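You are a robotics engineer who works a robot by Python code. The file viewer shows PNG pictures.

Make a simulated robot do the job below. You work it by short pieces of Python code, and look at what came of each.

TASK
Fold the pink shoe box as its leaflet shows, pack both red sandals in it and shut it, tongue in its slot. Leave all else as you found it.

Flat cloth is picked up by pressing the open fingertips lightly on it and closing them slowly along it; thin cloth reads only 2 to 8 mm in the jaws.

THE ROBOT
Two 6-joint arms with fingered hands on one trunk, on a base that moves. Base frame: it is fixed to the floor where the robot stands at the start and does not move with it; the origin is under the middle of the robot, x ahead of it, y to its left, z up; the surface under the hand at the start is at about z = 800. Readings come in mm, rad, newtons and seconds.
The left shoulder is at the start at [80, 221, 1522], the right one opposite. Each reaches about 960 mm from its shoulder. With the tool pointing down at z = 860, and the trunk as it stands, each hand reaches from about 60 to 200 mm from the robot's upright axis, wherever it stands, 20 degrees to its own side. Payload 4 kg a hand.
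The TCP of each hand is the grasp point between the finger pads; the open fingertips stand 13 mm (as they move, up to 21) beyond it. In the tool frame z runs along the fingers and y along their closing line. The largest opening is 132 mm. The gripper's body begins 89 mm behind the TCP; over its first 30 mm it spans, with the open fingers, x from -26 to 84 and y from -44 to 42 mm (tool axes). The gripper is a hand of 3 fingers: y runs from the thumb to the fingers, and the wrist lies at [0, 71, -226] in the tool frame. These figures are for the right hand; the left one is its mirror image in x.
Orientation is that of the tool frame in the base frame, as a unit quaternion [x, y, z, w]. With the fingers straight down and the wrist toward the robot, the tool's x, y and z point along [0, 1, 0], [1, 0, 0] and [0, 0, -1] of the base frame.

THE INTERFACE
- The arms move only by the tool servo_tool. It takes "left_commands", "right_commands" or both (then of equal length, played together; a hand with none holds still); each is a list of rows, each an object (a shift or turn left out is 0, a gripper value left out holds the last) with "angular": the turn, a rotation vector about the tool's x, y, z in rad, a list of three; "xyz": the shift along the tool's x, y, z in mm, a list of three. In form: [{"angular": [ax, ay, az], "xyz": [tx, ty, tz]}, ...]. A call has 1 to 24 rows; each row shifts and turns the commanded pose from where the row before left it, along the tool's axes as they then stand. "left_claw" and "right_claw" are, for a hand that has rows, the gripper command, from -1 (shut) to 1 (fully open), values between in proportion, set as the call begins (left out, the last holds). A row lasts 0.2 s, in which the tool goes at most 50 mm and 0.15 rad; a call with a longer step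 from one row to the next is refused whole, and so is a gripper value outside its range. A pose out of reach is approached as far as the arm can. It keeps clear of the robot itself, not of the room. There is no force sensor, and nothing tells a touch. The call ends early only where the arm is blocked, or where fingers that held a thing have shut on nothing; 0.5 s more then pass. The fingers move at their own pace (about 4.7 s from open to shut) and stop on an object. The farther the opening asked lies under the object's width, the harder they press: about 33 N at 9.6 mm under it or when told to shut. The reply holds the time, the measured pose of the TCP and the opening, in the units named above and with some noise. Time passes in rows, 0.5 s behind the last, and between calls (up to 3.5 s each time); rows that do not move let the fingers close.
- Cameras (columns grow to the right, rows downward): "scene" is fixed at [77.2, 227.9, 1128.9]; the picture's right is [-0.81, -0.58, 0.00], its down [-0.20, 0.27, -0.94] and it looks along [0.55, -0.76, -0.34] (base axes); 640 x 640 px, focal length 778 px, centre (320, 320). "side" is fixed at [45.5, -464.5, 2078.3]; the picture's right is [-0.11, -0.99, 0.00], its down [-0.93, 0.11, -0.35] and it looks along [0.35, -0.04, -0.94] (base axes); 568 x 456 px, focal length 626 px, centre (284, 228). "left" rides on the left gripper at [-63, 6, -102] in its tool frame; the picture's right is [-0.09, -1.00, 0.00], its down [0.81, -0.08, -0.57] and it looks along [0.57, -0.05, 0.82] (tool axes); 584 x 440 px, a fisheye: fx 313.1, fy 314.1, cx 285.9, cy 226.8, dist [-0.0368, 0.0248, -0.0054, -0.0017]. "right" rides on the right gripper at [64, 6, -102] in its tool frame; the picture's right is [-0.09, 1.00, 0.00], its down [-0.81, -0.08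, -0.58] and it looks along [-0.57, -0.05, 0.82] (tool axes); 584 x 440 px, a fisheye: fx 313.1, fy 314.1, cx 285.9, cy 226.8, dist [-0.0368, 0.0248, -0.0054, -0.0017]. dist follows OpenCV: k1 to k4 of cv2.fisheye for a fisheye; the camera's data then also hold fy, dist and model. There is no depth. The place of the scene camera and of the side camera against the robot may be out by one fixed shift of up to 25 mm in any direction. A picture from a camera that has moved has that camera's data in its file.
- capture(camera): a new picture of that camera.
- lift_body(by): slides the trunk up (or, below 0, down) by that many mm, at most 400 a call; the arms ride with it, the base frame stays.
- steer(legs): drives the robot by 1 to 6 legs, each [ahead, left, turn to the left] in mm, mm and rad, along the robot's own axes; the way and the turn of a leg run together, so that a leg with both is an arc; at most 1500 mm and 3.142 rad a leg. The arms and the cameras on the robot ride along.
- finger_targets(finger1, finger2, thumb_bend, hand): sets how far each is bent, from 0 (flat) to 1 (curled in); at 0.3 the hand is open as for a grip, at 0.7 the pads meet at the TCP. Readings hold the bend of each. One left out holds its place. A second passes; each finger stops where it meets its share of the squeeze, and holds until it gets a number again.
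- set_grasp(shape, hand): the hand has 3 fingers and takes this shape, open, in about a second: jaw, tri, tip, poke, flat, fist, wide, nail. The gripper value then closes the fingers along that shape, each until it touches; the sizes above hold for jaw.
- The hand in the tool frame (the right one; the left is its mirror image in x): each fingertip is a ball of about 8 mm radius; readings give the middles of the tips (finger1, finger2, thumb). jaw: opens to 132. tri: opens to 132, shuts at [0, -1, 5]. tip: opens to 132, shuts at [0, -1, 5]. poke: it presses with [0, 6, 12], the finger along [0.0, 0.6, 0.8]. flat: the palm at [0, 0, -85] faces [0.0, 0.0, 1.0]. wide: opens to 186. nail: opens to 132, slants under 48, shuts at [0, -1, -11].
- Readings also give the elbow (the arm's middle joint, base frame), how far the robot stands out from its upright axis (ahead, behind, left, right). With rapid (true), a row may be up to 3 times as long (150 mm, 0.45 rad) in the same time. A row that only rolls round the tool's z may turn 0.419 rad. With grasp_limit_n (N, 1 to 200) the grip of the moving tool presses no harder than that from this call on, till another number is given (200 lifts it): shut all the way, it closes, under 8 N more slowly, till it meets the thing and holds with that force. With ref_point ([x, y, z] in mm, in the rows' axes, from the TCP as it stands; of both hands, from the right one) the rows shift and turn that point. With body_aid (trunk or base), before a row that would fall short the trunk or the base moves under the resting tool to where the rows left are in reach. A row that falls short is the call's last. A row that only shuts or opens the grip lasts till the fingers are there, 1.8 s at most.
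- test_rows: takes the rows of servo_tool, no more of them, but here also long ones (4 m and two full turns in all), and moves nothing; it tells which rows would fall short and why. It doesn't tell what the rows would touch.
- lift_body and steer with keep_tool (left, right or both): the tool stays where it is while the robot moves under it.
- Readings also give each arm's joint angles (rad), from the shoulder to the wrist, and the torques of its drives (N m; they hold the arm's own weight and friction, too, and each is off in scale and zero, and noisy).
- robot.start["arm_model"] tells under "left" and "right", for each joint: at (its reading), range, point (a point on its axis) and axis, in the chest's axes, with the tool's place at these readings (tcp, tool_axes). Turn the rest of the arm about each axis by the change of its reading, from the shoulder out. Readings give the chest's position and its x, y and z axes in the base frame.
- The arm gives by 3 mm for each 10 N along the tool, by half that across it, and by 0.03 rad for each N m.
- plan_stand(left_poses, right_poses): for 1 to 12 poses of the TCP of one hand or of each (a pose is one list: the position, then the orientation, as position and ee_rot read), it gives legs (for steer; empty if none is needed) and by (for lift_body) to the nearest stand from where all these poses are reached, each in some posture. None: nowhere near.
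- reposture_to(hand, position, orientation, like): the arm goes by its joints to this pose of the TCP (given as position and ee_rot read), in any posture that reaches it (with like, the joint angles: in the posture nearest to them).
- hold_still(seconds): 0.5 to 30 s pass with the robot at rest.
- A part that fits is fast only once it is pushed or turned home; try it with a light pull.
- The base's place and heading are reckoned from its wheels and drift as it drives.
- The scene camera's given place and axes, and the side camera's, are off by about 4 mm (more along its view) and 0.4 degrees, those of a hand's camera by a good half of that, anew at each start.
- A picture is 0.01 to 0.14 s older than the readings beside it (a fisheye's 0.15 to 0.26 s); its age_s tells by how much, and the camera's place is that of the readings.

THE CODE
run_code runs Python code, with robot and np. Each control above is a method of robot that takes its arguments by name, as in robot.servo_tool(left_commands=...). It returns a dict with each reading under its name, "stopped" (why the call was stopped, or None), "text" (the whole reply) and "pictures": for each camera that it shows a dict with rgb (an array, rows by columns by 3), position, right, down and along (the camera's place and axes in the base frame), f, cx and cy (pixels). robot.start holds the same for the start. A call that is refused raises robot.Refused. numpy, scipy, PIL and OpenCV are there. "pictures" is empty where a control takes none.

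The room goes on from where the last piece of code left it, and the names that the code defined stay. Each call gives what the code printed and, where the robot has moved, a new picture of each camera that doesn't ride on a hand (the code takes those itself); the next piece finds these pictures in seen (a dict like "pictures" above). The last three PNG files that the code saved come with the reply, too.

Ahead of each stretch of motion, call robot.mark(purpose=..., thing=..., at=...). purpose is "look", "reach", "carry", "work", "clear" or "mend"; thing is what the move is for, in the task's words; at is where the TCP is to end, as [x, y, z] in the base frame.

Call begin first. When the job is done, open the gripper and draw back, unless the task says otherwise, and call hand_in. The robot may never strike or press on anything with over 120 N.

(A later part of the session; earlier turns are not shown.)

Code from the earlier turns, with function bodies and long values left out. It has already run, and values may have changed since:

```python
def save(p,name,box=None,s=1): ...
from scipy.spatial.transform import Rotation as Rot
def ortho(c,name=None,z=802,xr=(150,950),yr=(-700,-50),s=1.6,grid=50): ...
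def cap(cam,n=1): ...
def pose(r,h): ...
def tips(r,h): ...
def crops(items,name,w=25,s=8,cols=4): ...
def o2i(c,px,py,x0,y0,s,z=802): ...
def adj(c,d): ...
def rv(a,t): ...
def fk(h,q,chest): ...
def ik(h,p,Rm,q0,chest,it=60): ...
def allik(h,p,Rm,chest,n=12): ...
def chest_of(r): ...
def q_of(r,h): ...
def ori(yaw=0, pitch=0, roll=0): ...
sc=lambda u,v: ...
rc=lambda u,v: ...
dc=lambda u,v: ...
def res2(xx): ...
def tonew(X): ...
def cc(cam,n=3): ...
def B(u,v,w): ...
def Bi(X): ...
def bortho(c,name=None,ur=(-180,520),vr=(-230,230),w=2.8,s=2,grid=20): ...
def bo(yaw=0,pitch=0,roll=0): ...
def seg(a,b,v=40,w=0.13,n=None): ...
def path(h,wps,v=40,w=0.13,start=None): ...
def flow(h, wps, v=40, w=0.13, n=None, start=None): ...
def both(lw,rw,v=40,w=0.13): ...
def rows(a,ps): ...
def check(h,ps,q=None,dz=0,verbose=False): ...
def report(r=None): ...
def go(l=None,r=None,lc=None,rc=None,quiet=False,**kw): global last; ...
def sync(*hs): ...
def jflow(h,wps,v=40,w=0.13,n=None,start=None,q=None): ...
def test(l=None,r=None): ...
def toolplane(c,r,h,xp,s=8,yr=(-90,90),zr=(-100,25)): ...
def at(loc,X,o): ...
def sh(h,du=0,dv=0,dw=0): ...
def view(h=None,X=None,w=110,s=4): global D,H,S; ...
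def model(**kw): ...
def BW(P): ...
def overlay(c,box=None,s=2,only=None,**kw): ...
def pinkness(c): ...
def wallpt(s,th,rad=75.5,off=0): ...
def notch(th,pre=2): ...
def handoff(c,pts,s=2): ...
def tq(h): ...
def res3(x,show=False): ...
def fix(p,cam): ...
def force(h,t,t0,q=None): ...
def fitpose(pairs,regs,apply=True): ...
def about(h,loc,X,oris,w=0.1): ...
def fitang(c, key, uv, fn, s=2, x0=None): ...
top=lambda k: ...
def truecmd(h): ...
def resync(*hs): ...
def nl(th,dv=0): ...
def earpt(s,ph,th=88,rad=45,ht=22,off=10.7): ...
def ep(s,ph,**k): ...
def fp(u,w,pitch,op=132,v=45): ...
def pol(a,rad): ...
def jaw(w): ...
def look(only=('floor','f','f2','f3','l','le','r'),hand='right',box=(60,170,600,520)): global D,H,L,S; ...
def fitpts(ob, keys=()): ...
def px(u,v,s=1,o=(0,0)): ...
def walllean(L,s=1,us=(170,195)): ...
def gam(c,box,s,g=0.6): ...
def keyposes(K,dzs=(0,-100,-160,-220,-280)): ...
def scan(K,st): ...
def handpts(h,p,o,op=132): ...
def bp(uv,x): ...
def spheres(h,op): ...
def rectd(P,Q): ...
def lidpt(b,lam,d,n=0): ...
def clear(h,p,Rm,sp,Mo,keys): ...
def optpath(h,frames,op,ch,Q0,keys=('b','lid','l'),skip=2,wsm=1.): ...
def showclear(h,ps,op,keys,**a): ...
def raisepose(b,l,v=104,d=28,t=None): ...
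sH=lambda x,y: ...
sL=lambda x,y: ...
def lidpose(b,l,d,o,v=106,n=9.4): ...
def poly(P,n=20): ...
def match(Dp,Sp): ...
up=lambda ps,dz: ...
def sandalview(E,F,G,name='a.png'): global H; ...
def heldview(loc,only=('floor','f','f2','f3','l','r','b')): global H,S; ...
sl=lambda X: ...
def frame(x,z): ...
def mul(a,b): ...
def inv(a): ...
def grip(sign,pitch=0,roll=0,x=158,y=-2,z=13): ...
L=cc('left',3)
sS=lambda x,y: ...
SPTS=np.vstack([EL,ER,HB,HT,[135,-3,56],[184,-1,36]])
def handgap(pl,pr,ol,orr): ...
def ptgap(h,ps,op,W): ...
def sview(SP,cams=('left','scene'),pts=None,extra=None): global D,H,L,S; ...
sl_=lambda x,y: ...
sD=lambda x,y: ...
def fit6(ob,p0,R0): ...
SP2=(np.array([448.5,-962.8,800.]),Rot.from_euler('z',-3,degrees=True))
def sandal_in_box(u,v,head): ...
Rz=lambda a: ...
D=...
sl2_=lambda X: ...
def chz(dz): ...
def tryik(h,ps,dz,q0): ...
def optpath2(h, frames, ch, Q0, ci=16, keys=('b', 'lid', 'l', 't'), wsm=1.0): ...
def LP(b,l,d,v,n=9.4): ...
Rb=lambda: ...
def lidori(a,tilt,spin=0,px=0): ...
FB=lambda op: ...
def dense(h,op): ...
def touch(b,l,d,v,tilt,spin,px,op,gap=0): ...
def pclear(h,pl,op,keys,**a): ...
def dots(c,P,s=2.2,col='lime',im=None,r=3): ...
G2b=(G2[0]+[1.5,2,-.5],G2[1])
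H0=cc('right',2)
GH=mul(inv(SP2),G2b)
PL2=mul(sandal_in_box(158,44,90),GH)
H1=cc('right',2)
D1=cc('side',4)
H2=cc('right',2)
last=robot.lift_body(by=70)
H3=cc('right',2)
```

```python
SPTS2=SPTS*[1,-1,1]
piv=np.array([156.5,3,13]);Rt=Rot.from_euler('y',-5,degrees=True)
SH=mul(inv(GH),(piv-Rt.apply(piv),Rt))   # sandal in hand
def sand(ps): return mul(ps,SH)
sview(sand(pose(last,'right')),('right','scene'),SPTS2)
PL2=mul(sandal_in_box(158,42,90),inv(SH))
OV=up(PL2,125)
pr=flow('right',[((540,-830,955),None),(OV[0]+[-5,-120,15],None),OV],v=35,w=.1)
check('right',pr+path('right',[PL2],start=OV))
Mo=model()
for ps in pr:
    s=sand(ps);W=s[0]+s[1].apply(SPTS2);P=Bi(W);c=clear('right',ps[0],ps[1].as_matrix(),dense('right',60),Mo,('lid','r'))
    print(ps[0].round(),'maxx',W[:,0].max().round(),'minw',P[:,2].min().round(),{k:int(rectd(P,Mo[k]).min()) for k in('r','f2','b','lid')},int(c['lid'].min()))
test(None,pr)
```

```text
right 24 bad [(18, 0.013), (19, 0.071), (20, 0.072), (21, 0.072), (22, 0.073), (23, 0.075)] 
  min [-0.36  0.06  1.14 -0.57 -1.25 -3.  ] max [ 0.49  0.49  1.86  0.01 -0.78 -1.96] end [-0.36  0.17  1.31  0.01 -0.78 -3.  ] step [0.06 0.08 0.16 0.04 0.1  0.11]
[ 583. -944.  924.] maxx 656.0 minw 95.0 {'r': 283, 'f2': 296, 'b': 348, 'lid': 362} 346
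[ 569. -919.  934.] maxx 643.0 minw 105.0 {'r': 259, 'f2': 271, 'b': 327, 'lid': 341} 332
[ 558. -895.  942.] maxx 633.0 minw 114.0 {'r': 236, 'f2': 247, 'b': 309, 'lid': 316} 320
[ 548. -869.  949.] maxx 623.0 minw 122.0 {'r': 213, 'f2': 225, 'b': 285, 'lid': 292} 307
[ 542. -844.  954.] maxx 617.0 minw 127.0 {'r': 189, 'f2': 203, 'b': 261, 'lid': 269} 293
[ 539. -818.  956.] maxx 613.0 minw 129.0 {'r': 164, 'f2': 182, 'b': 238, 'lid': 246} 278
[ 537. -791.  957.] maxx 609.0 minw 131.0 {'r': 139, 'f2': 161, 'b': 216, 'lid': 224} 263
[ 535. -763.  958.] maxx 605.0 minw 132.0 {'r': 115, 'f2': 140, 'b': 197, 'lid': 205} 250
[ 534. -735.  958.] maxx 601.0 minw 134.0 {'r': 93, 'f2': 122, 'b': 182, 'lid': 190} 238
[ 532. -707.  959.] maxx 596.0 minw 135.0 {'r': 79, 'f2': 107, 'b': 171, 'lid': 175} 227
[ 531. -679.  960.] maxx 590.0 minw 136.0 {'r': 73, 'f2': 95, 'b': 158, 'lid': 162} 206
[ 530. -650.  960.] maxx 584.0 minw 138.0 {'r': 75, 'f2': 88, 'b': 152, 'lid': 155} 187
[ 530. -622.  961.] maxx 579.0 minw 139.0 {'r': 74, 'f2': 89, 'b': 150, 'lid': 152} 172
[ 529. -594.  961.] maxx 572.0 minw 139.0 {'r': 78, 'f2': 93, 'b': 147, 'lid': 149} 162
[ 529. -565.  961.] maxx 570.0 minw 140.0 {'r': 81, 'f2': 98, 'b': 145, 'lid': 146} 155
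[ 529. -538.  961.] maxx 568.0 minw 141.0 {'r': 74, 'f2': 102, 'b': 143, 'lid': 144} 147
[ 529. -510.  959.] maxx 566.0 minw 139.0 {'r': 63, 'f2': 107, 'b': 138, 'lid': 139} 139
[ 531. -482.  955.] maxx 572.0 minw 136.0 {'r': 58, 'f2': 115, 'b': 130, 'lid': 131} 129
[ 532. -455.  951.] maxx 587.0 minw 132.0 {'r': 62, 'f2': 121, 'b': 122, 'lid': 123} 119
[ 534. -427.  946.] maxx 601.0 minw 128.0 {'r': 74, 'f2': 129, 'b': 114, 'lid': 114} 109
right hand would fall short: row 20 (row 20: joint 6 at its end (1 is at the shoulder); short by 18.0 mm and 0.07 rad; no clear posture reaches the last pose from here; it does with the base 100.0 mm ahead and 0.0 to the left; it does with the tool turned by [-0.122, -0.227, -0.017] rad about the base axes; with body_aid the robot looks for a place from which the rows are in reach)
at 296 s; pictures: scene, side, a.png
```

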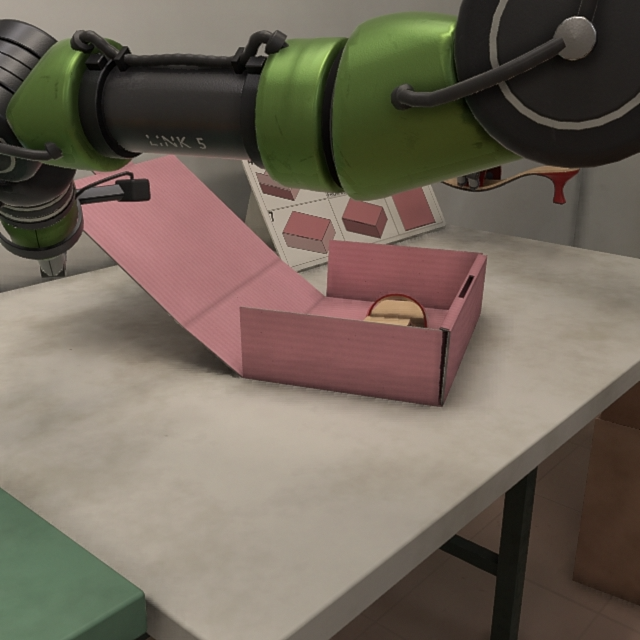

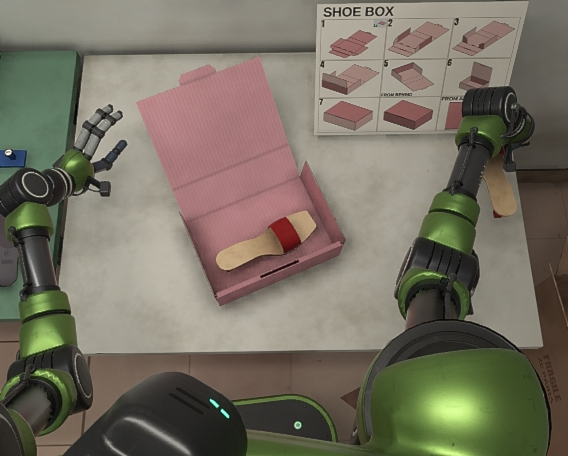

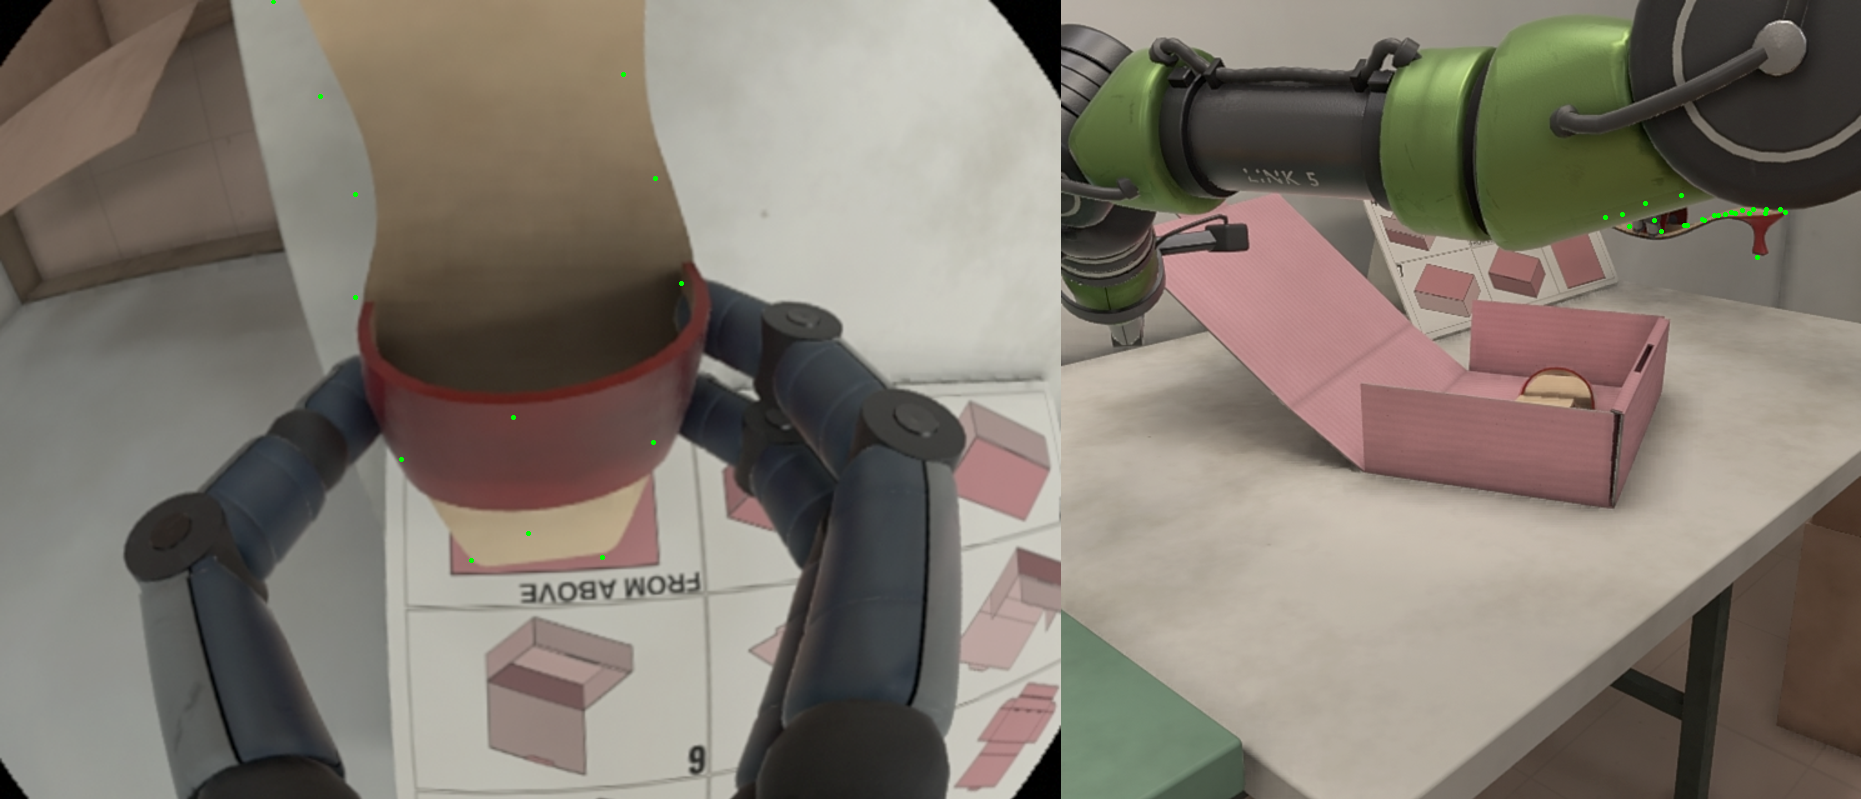

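```python
Rt=Rot.from_euler('y',-3.5,degrees=True)
SH=mul(inv(GH),(piv-Rt.apply(piv)+[-2,4,-2],Rt))
sview(sand(pose(last,'right')),('right','scene'),SPTS2)
ch0=chest_of(last)
for hd in(86,84,82,80):
    P_=mul(sandal_in_box(158,42,hd),inv(SH));print(hd,tryik('right',P_,0,[-.36,.17,1.3,0,-.8,-2.9]),tryik('right',up(P_,125),0,[-.36,.17,1.3,0,-.8,-2.9]))
PL2=mul(sandal_in_box(158,42,83),inv(SH));s=sand(PL2)
D=cc('side',3);im=dots(D,s[0]+s[1].apply(SPTS2),6).crop((1000,850,2200,1900));save(np.array(im),'b.png')
print(Bi(s[0]+s[1].apply(SPTS2)).round())
```

```text
86 (array([-0.36,  0.18,  1.31, -0.03, -0.78, -2.97]), 0.0) (array([-0.36,  0.17,  1.68, -0.02, -1.15, -2.99]), 0.0)
84 (array([-0.37,  0.18,  1.31, -0.07, -0.79, -2.92]), 0.0) (array([-0.36,  0.17,  1.68, -0.05, -1.15, -2.94]), 0.0)
82 (array([-0.37,  0.18,  1.31, -0.1 , -0.79, -2.86]), 0.0) (array([-0.37,  0.17,  1.68, -0.08, -1.15, -2.9 ]), 0.0)
80 (array([-0.38,  0.18,  1.31, -0.14, -0.79, -2.8 ]), 0.0) (array([-0.38,  0.17,  1.68, -0.11, -1.16, -2.86]), 0.0)
[[ 187.  110.   13.]
 [ 193.   66.   11.]
 [ 185.   17.   16.]
 [ 173.   -7.   28.]
 [ 170.  -25.   39.]
 [ 170.  -41.   46.]
 [ 169.  -54.   50.]
 [ 168.  -68.   54.]
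 [ 166.  -84.   57.]
 [ 162. -102.   61.]
 [ 146.  118.   13.]
 [ 128.   75.   11.]
 [ 119.   29.   16.]
 [ 124.    2.   28.]
 [ 128.  -18.   39.]
 [ 127.  -33.   46.]
 [ 125.  -46.   50.]
 [ 123.  -59.   54.]
 [ 121.  -75.   57.]
 [ 121.  -94.   61.]
 [ 139. -113.   63.]
 [ 142.  -90.    3.]
 [ 152.   22.   59.]
 [ 160.   70.   39.]]
at 296 s; pictures: a.png, b.png
```

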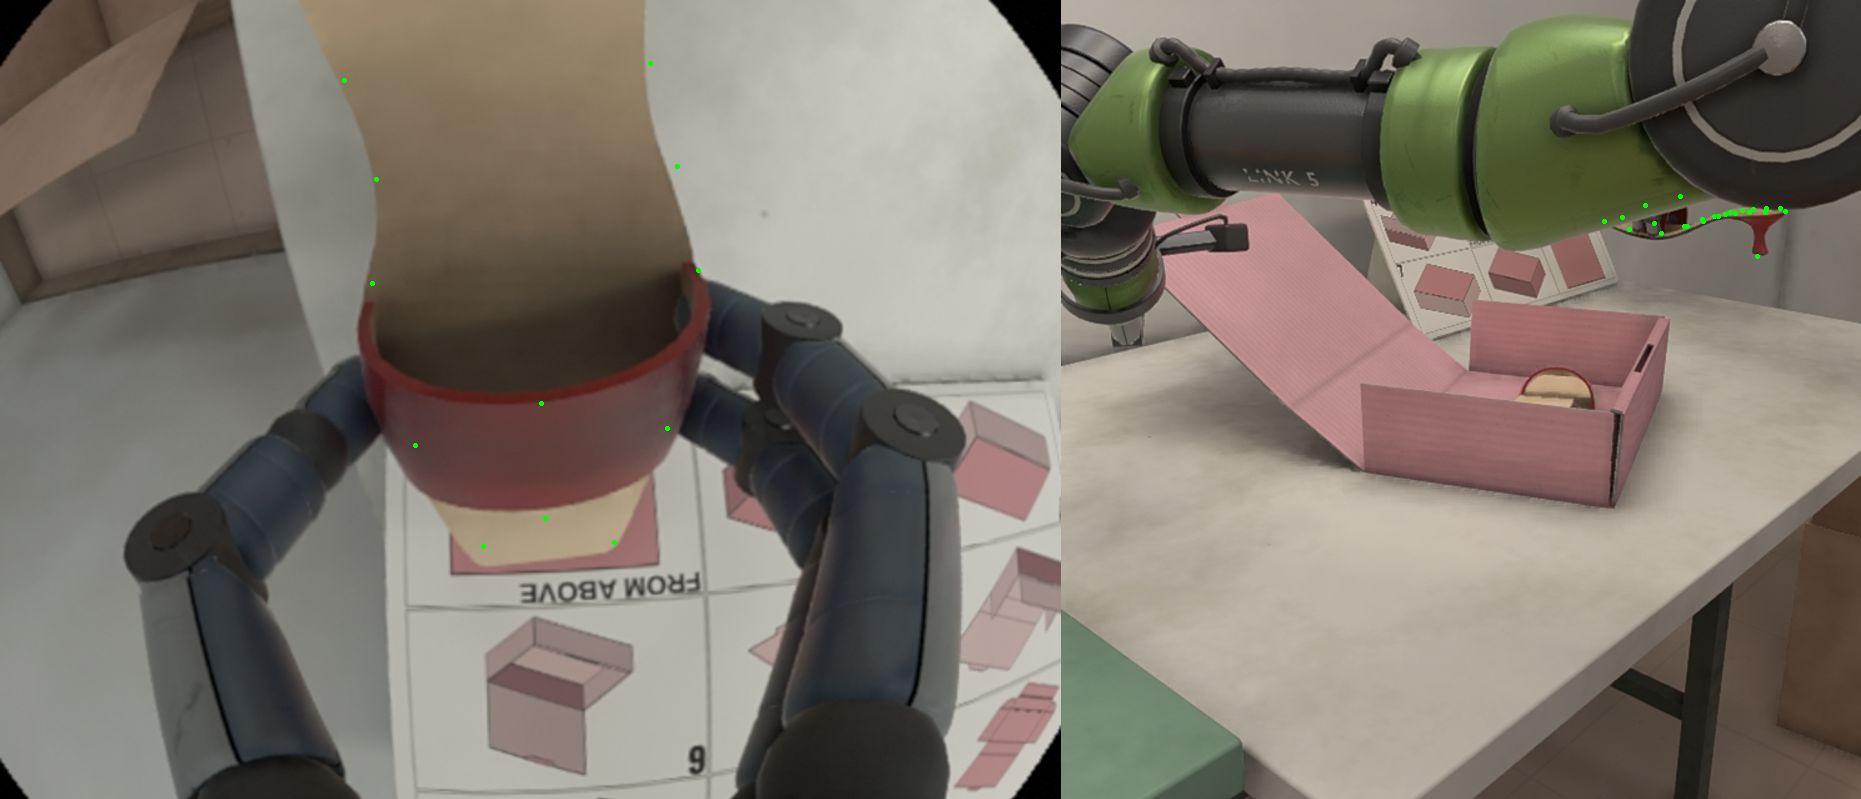

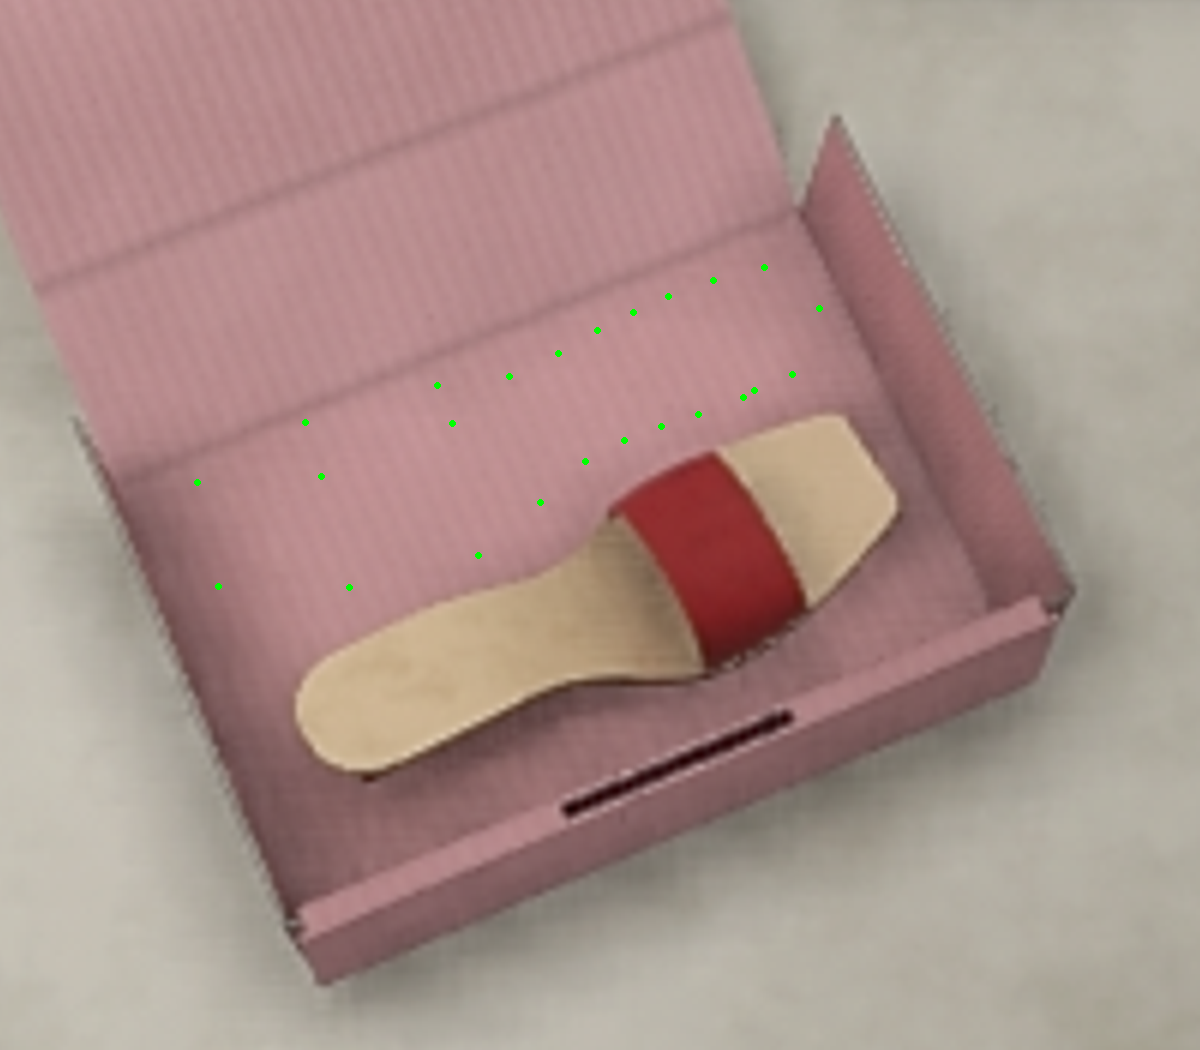

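```python
PL2=mul(sandal_in_box(160,41,84),inv(SH));OV=up(PL2,100)
pr=flow('right',[((545,-830,950),None),(OV[0]+[-3,-110,35],None),OV],v=36,w=.1)
check('right',pr+path('right',[PL2],start=OV))
if test(None,pr):
    robot.mark(purpose='carry',thing='second red sandal',at=PL2[0].tolist())
    go(r=pr)
    s=sand(pose(last,'right'));s2=sand(PL2)
    H=cc('right',2);S=cc('scene',3);D=cc('side',3)
    im=dots(H,s[0]+s[1].apply(SPTS2));im=dots(H,s2[0]+s2[1].apply(SPTS2),im=im,col='blue');save(np.array(im),'a.png')
    save(np.array(dots(S,s[0]+s[1].apply(SPTS2),4).crop((800,600,2100,1700))),'b.png')
```

```text
right 22 bad [] 
  min [-0.36  0.08  1.14 -0.57 -1.25 -2.94] max [ 0.49  0.49  1.83 -0.05 -0.78 -1.95] end [-0.36  0.18  1.3  -0.06 -0.78 -2.92] step [0.06 0.09 0.16 0.04 0.1  0.11]
every row is in reach
left box [362.1 191.6 186.8] err [1.5 0.4 0.4] [ 0.4  0.  -0.3] w 90.0 tips [[357.4, 175.8, 239.4], [377.3, 188.2, 239.0], [361.3, 193.9, 133.5]] 
   q [ 0.195  0.243  1.328  0.644 -1.126 -1.059] tq [-0.06 17.56  8.78  0.83  0.79  0.06] bend [0.43, 0.43, 0.43]
right box [160.3  44.  121.7] err [ 0.4  0.9 -1.2] [ 0.1 -0.3 -0. ] w 60.5 tips [[120.0, 36.9, 114.7], [123.8, 60.3, 117.4], [197.7, 40.4, 118.2]] 
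   q [-0.368  0.161  1.623 -0.056 -1.077 -2.936] tq [ 0.29 12.32  7.94 -0.08  0.79  0.04] bend [0.51, 0.52, 0.51]
t 300.9 chest [-15.3, -391.3, 1476.3] stopped None
at 301 s; pictures: scene, side, a.png, b.png
```

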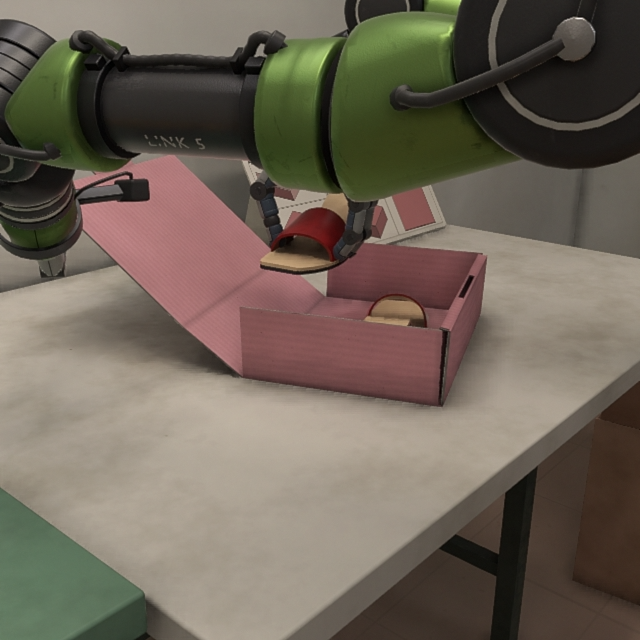

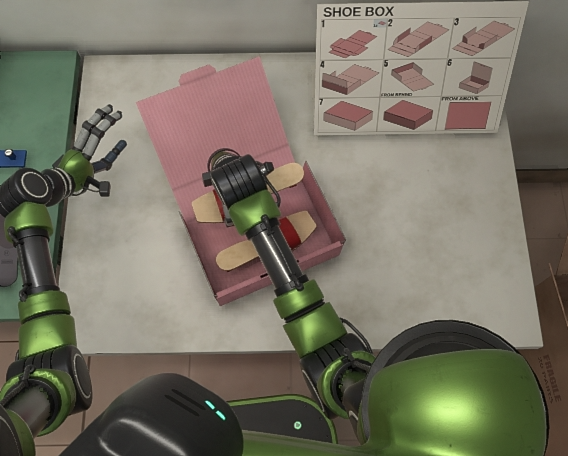

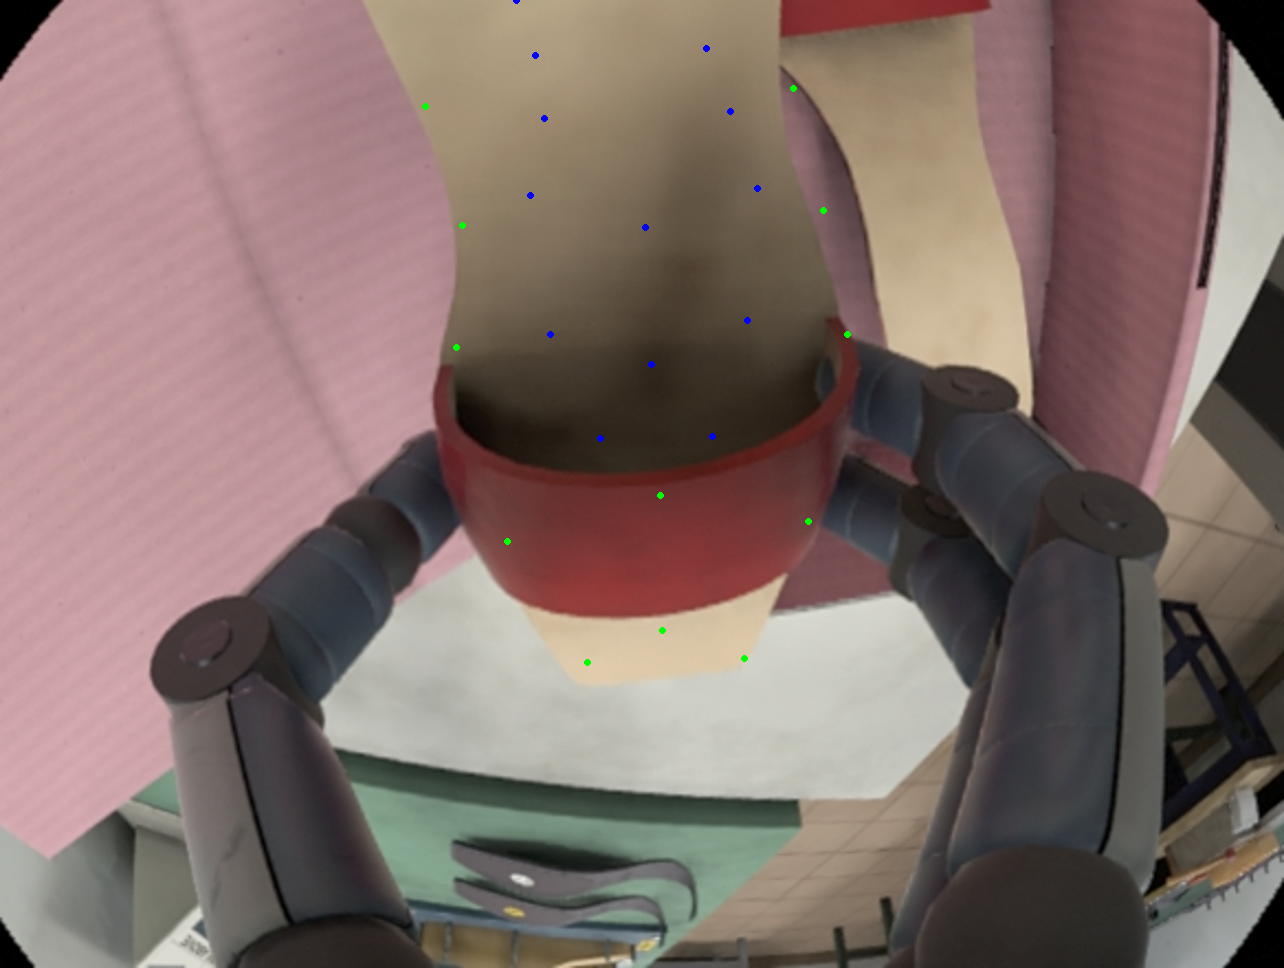

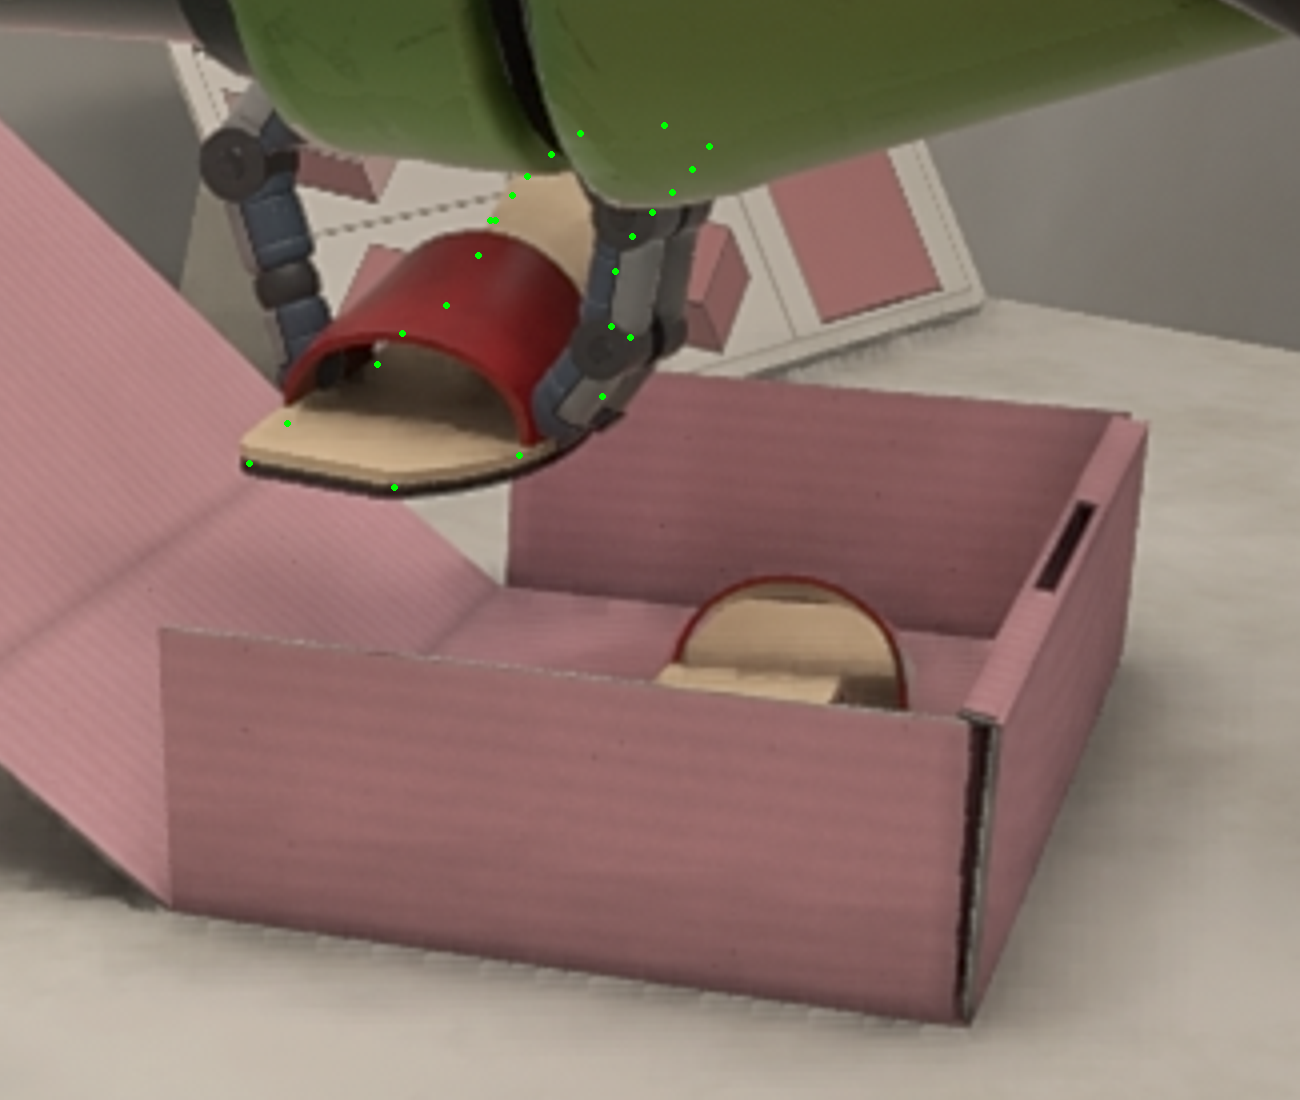

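```python
PL2b=(PL2[0]+Rb().apply([-1,0,-1]),PL2[1])
go(r=path('right',[up(PL2b,30)+(25,),up(PL2b,6)+(12,),PL2b+(6,)]))
robot.mark(purpose='clear',thing='second red sandal',at=up(PL2b,110)[0].tolist())
go(r=[PL2b],rc=78)
look()
```

```text
left box [360.4 192.6 186.9] err [-0.4  0.9  0.5] [ 0.5 -0.  -0.4] w 90.0 tips [[355.6, 176.8, 239.4], [375.5, 189.1, 239.1], [359.7, 195.0, 133.6]] 
   q [ 0.195  0.243  1.326  0.644 -1.124 -1.061] tq [ 0.35 18.56  8.22  0.84  0.93  0.08] bend [0.43, 0.43, 0.43]
right box [159.   43.8  22.4] err [0.1 0.6 0.5] [ 0.  -0.2 -0. ] w 60.5 tips [[118.6, 36.7, 15.5], [122.5, 60.0, 18.1], [196.3, 40.1, 18.8]] 
   q [-0.37   0.175  1.314 -0.07  -0.784 -2.911] tq [ 0.51 10.76  6.01  0.02  0.76  0.06] bend [0.51, 0.52, 0.51]
t 302.6 chest [-17.6, -392.6, 1476.5] stopped None
left box [361.  192.7 186.6] err [0.1 1.1 0.2] [ 0.4 -0.  -0.2] w 90.0 tips [[356.2, 176.9, 239.1], [376.1, 189.3, 238.8], [360.3, 195.0, 133.3]] 
   q [ 0.195  0.243  1.326  0.644 -1.124 -1.061] tq [ 0.46 18.23  9.18  0.68  0.72  0.12] bend [0.43, 0.43, 0.43]
right box [159.6  43.4  21.6] err [ 0.8  0.4 -0.3] [ 0.1 -0.4 -0. ] w 79.6 tips [[108.5, 36.6, 16.0], [113.9, 60.6, 17.4], [206.6, 39.1, 17.9]] 
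   q [-0.37   0.171  1.316 -0.077 -0.778 -2.906] tq [ 0.45 11.06  7.15 -0.14  0.86  0.07] bend [0.44, 0.46, 0.46]
t 304.3 chest [-17.1, -392.4, 1476.4] stopped None
at 304 s; pictures: scene, side, a.png, b.png
```

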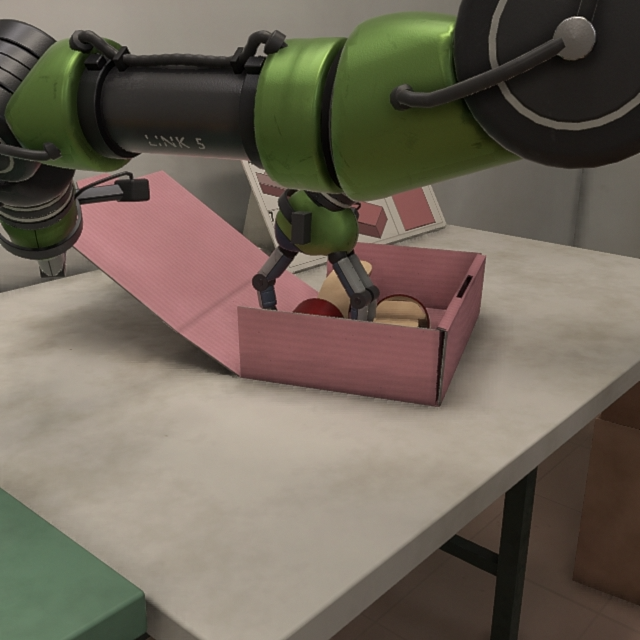

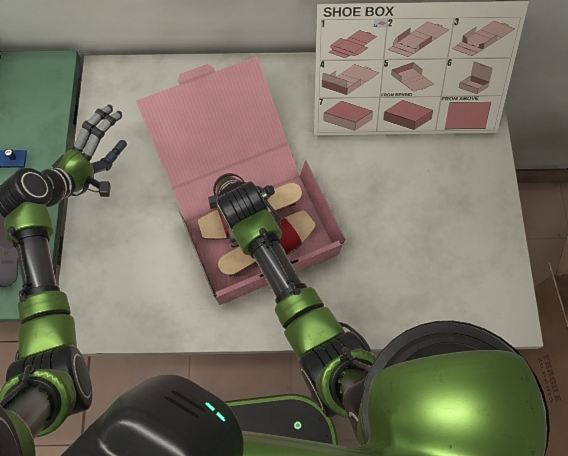

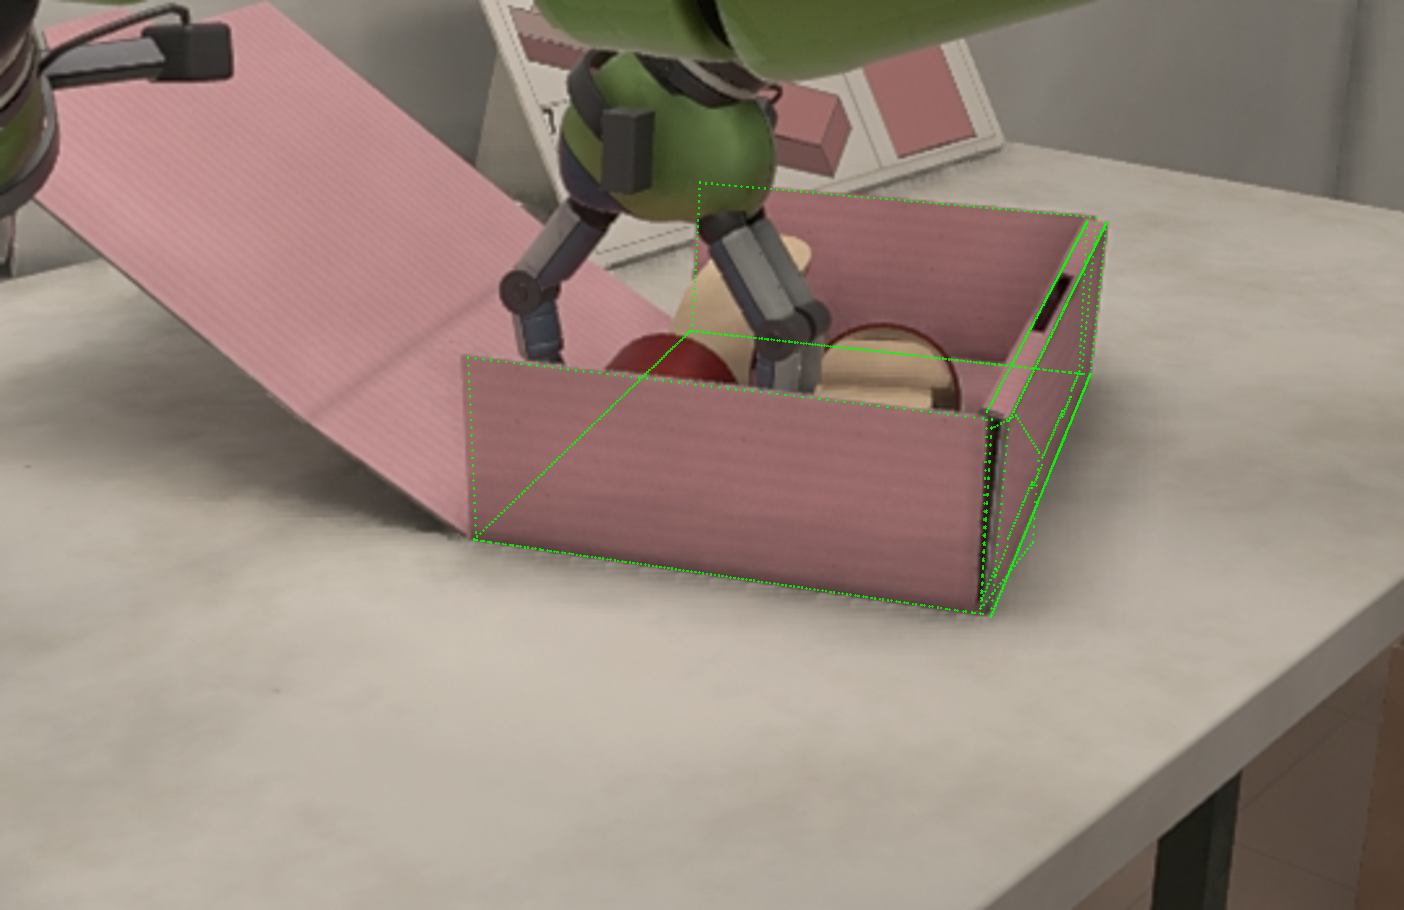

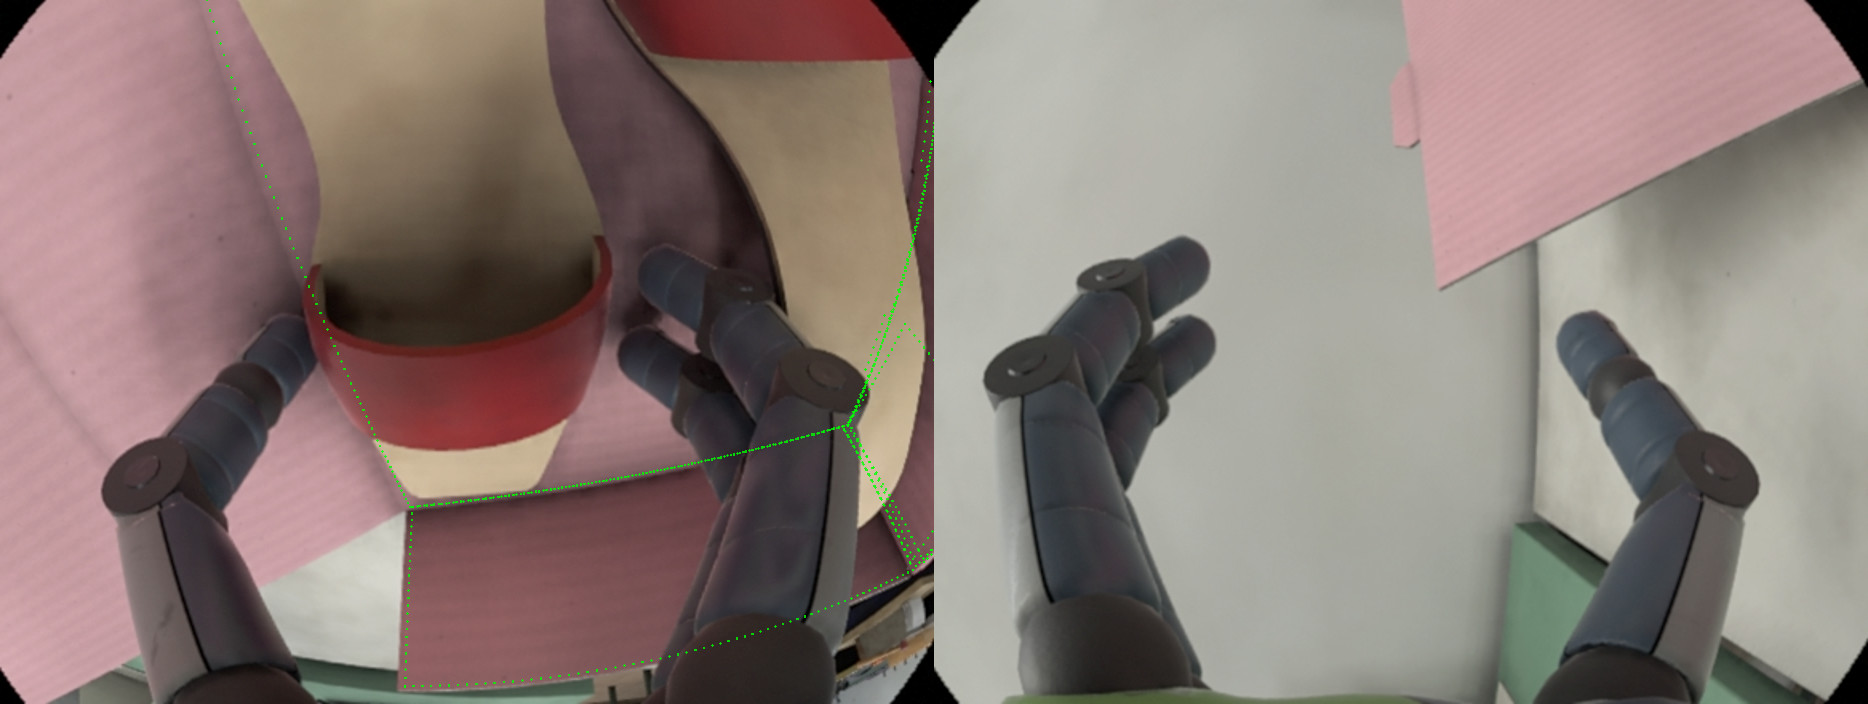

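```python
a_=(PL2b[0]+Rb().apply([2,0,24]),PL2b[1],8);b_=(PL2b[0]+Rb().apply([3,0,105]),PL2b[1],28)
go(r=path('right',[a_,b_]))
look(only=('floor','f','f2','l','r','b','lid','t','tslot'))
```

```text
left box [360.5 193.5 185.7] err [-0.6  1.7 -0.7] [ 0.4  0.  -0.1] w 90.0 tips [[355.8, 177.7, 238.3], [375.7, 190.1, 237.9], [359.7, 195.7, 132.4]] 
   q [ 0.195  0.243  1.326  0.644 -1.126 -1.061] tq [ 0.43 18.21  9.25  0.71  0.7   0.06] bend [0.43, 0.43, 0.43]
right box [160.2  43.5 124.8] err [-1.5 -0.2 -2.1] [ 0.1 -0.4 -0. ] w 78.8 tips [[112.9, 36.7, 118.5], [114.4, 60.7, 120.6], [208.3, 38.9, 121.8]] 
   q [-0.372  0.162  1.63  -0.061 -1.084 -2.934] tq [ 0.2  11.59  7.58  0.09  0.58  0.06] bend [0.46, 0.46, 0.46]
t 306.3 chest [-15.6, -393.0, 1476.1] stopped None
at 306 s; pictures: scene, side, a.png, b.png
```

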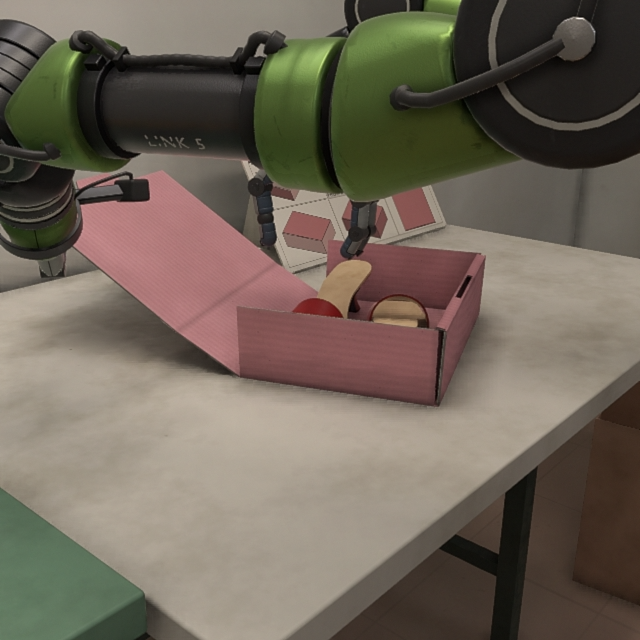

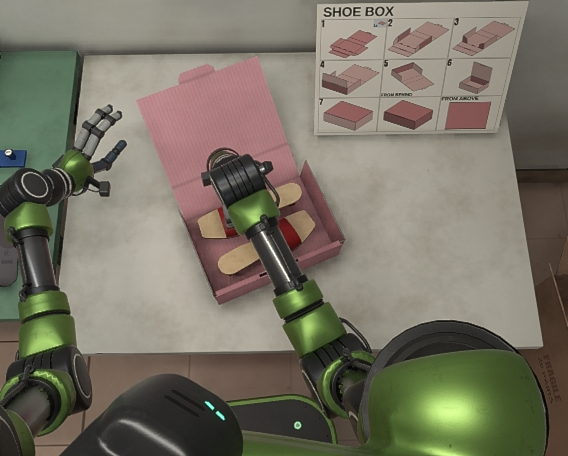

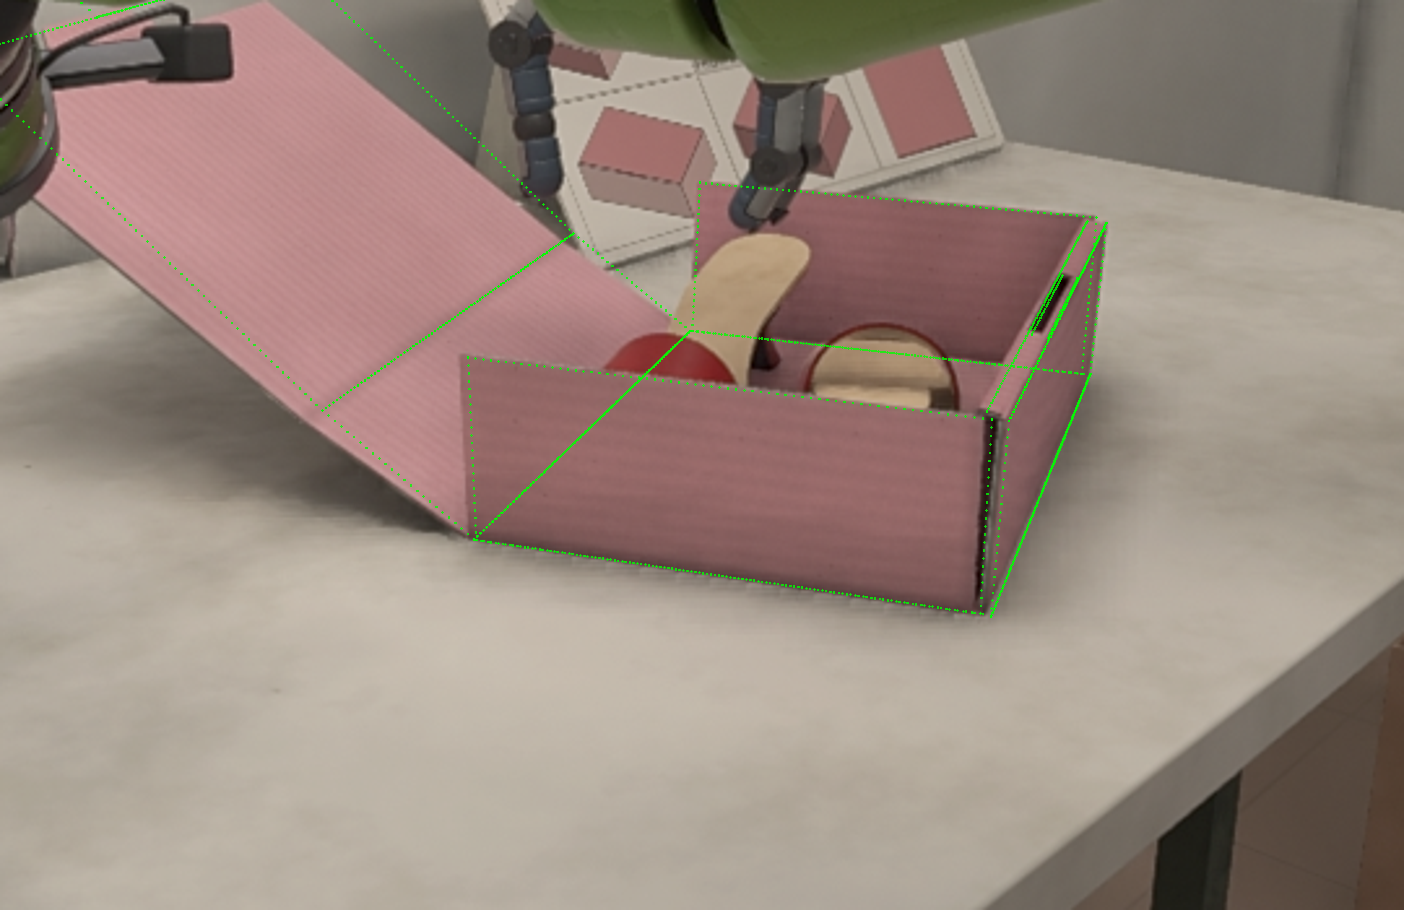

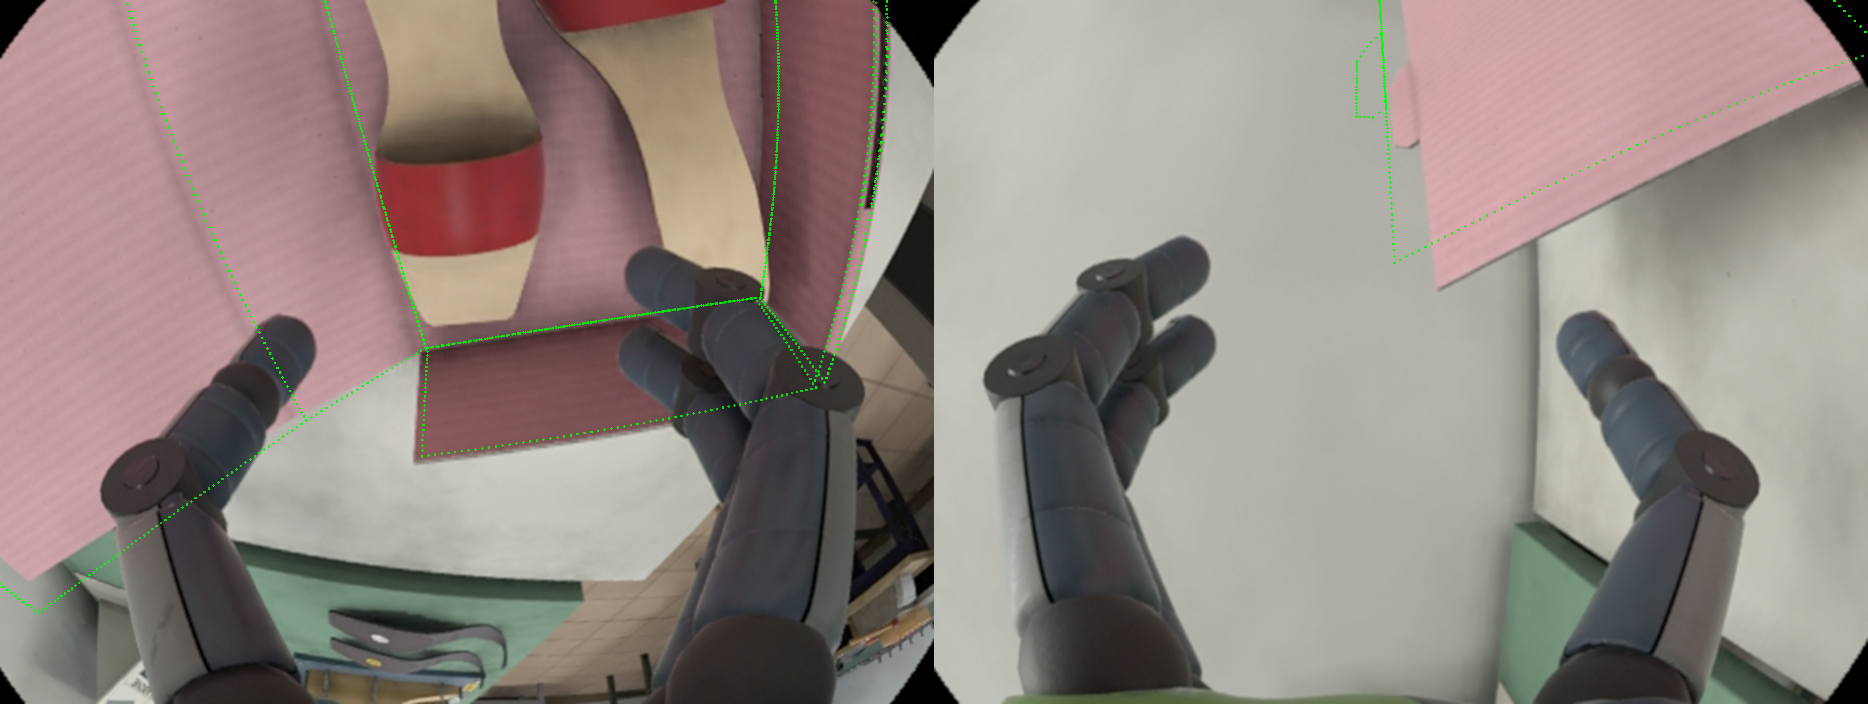

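```python
sp_=lambda x,y:np.array([60+x/2.6-.5,170+y/2.6-.5]);hp=lambda x,y:np.array([x/1.6-.5,y/1.6-.5])
fitpts([(S,sp_(468,537),(201,137,1.4)),(S,sp_(461,353),lambda M:M['l'][2]),(S,sp_(983,610),(0,138,1.4)),(S,sp_(695,183),lambda M:M['r'][2]),(S,sp_(268,2),lambda M:M['lid'][2]),
 (L,hp(503,289),lambda M:M['lid'][1]),(H,hp(415,462),lambda M:M['l'][2]),(H,hp(421,351),(201,137,1.4)),(H,hp(30,580),lambda M:M['lid'][1])],keys=('b','l','r'))
look(only=('floor','f','f2','l','r','b','lid','t','tslot'))
save(overlay(D,(120,40,370,320),4,only=('floor','f','f2','l','r','b','lid','t','tslot')),'c.png')
```

```text
[ 402.89 -512.35   30.08   30.58   86.37   82.99] res [-0.6  0.5 -1.1  2.  -0.5  2.  -0.1 -0.3 -0.7 -0.3 -0.6 -0.9  0.5 -1.8 -0.6 -1.4  2.6 -1.2]
at 306 s; pictures: a.png, b.png, c.png
```

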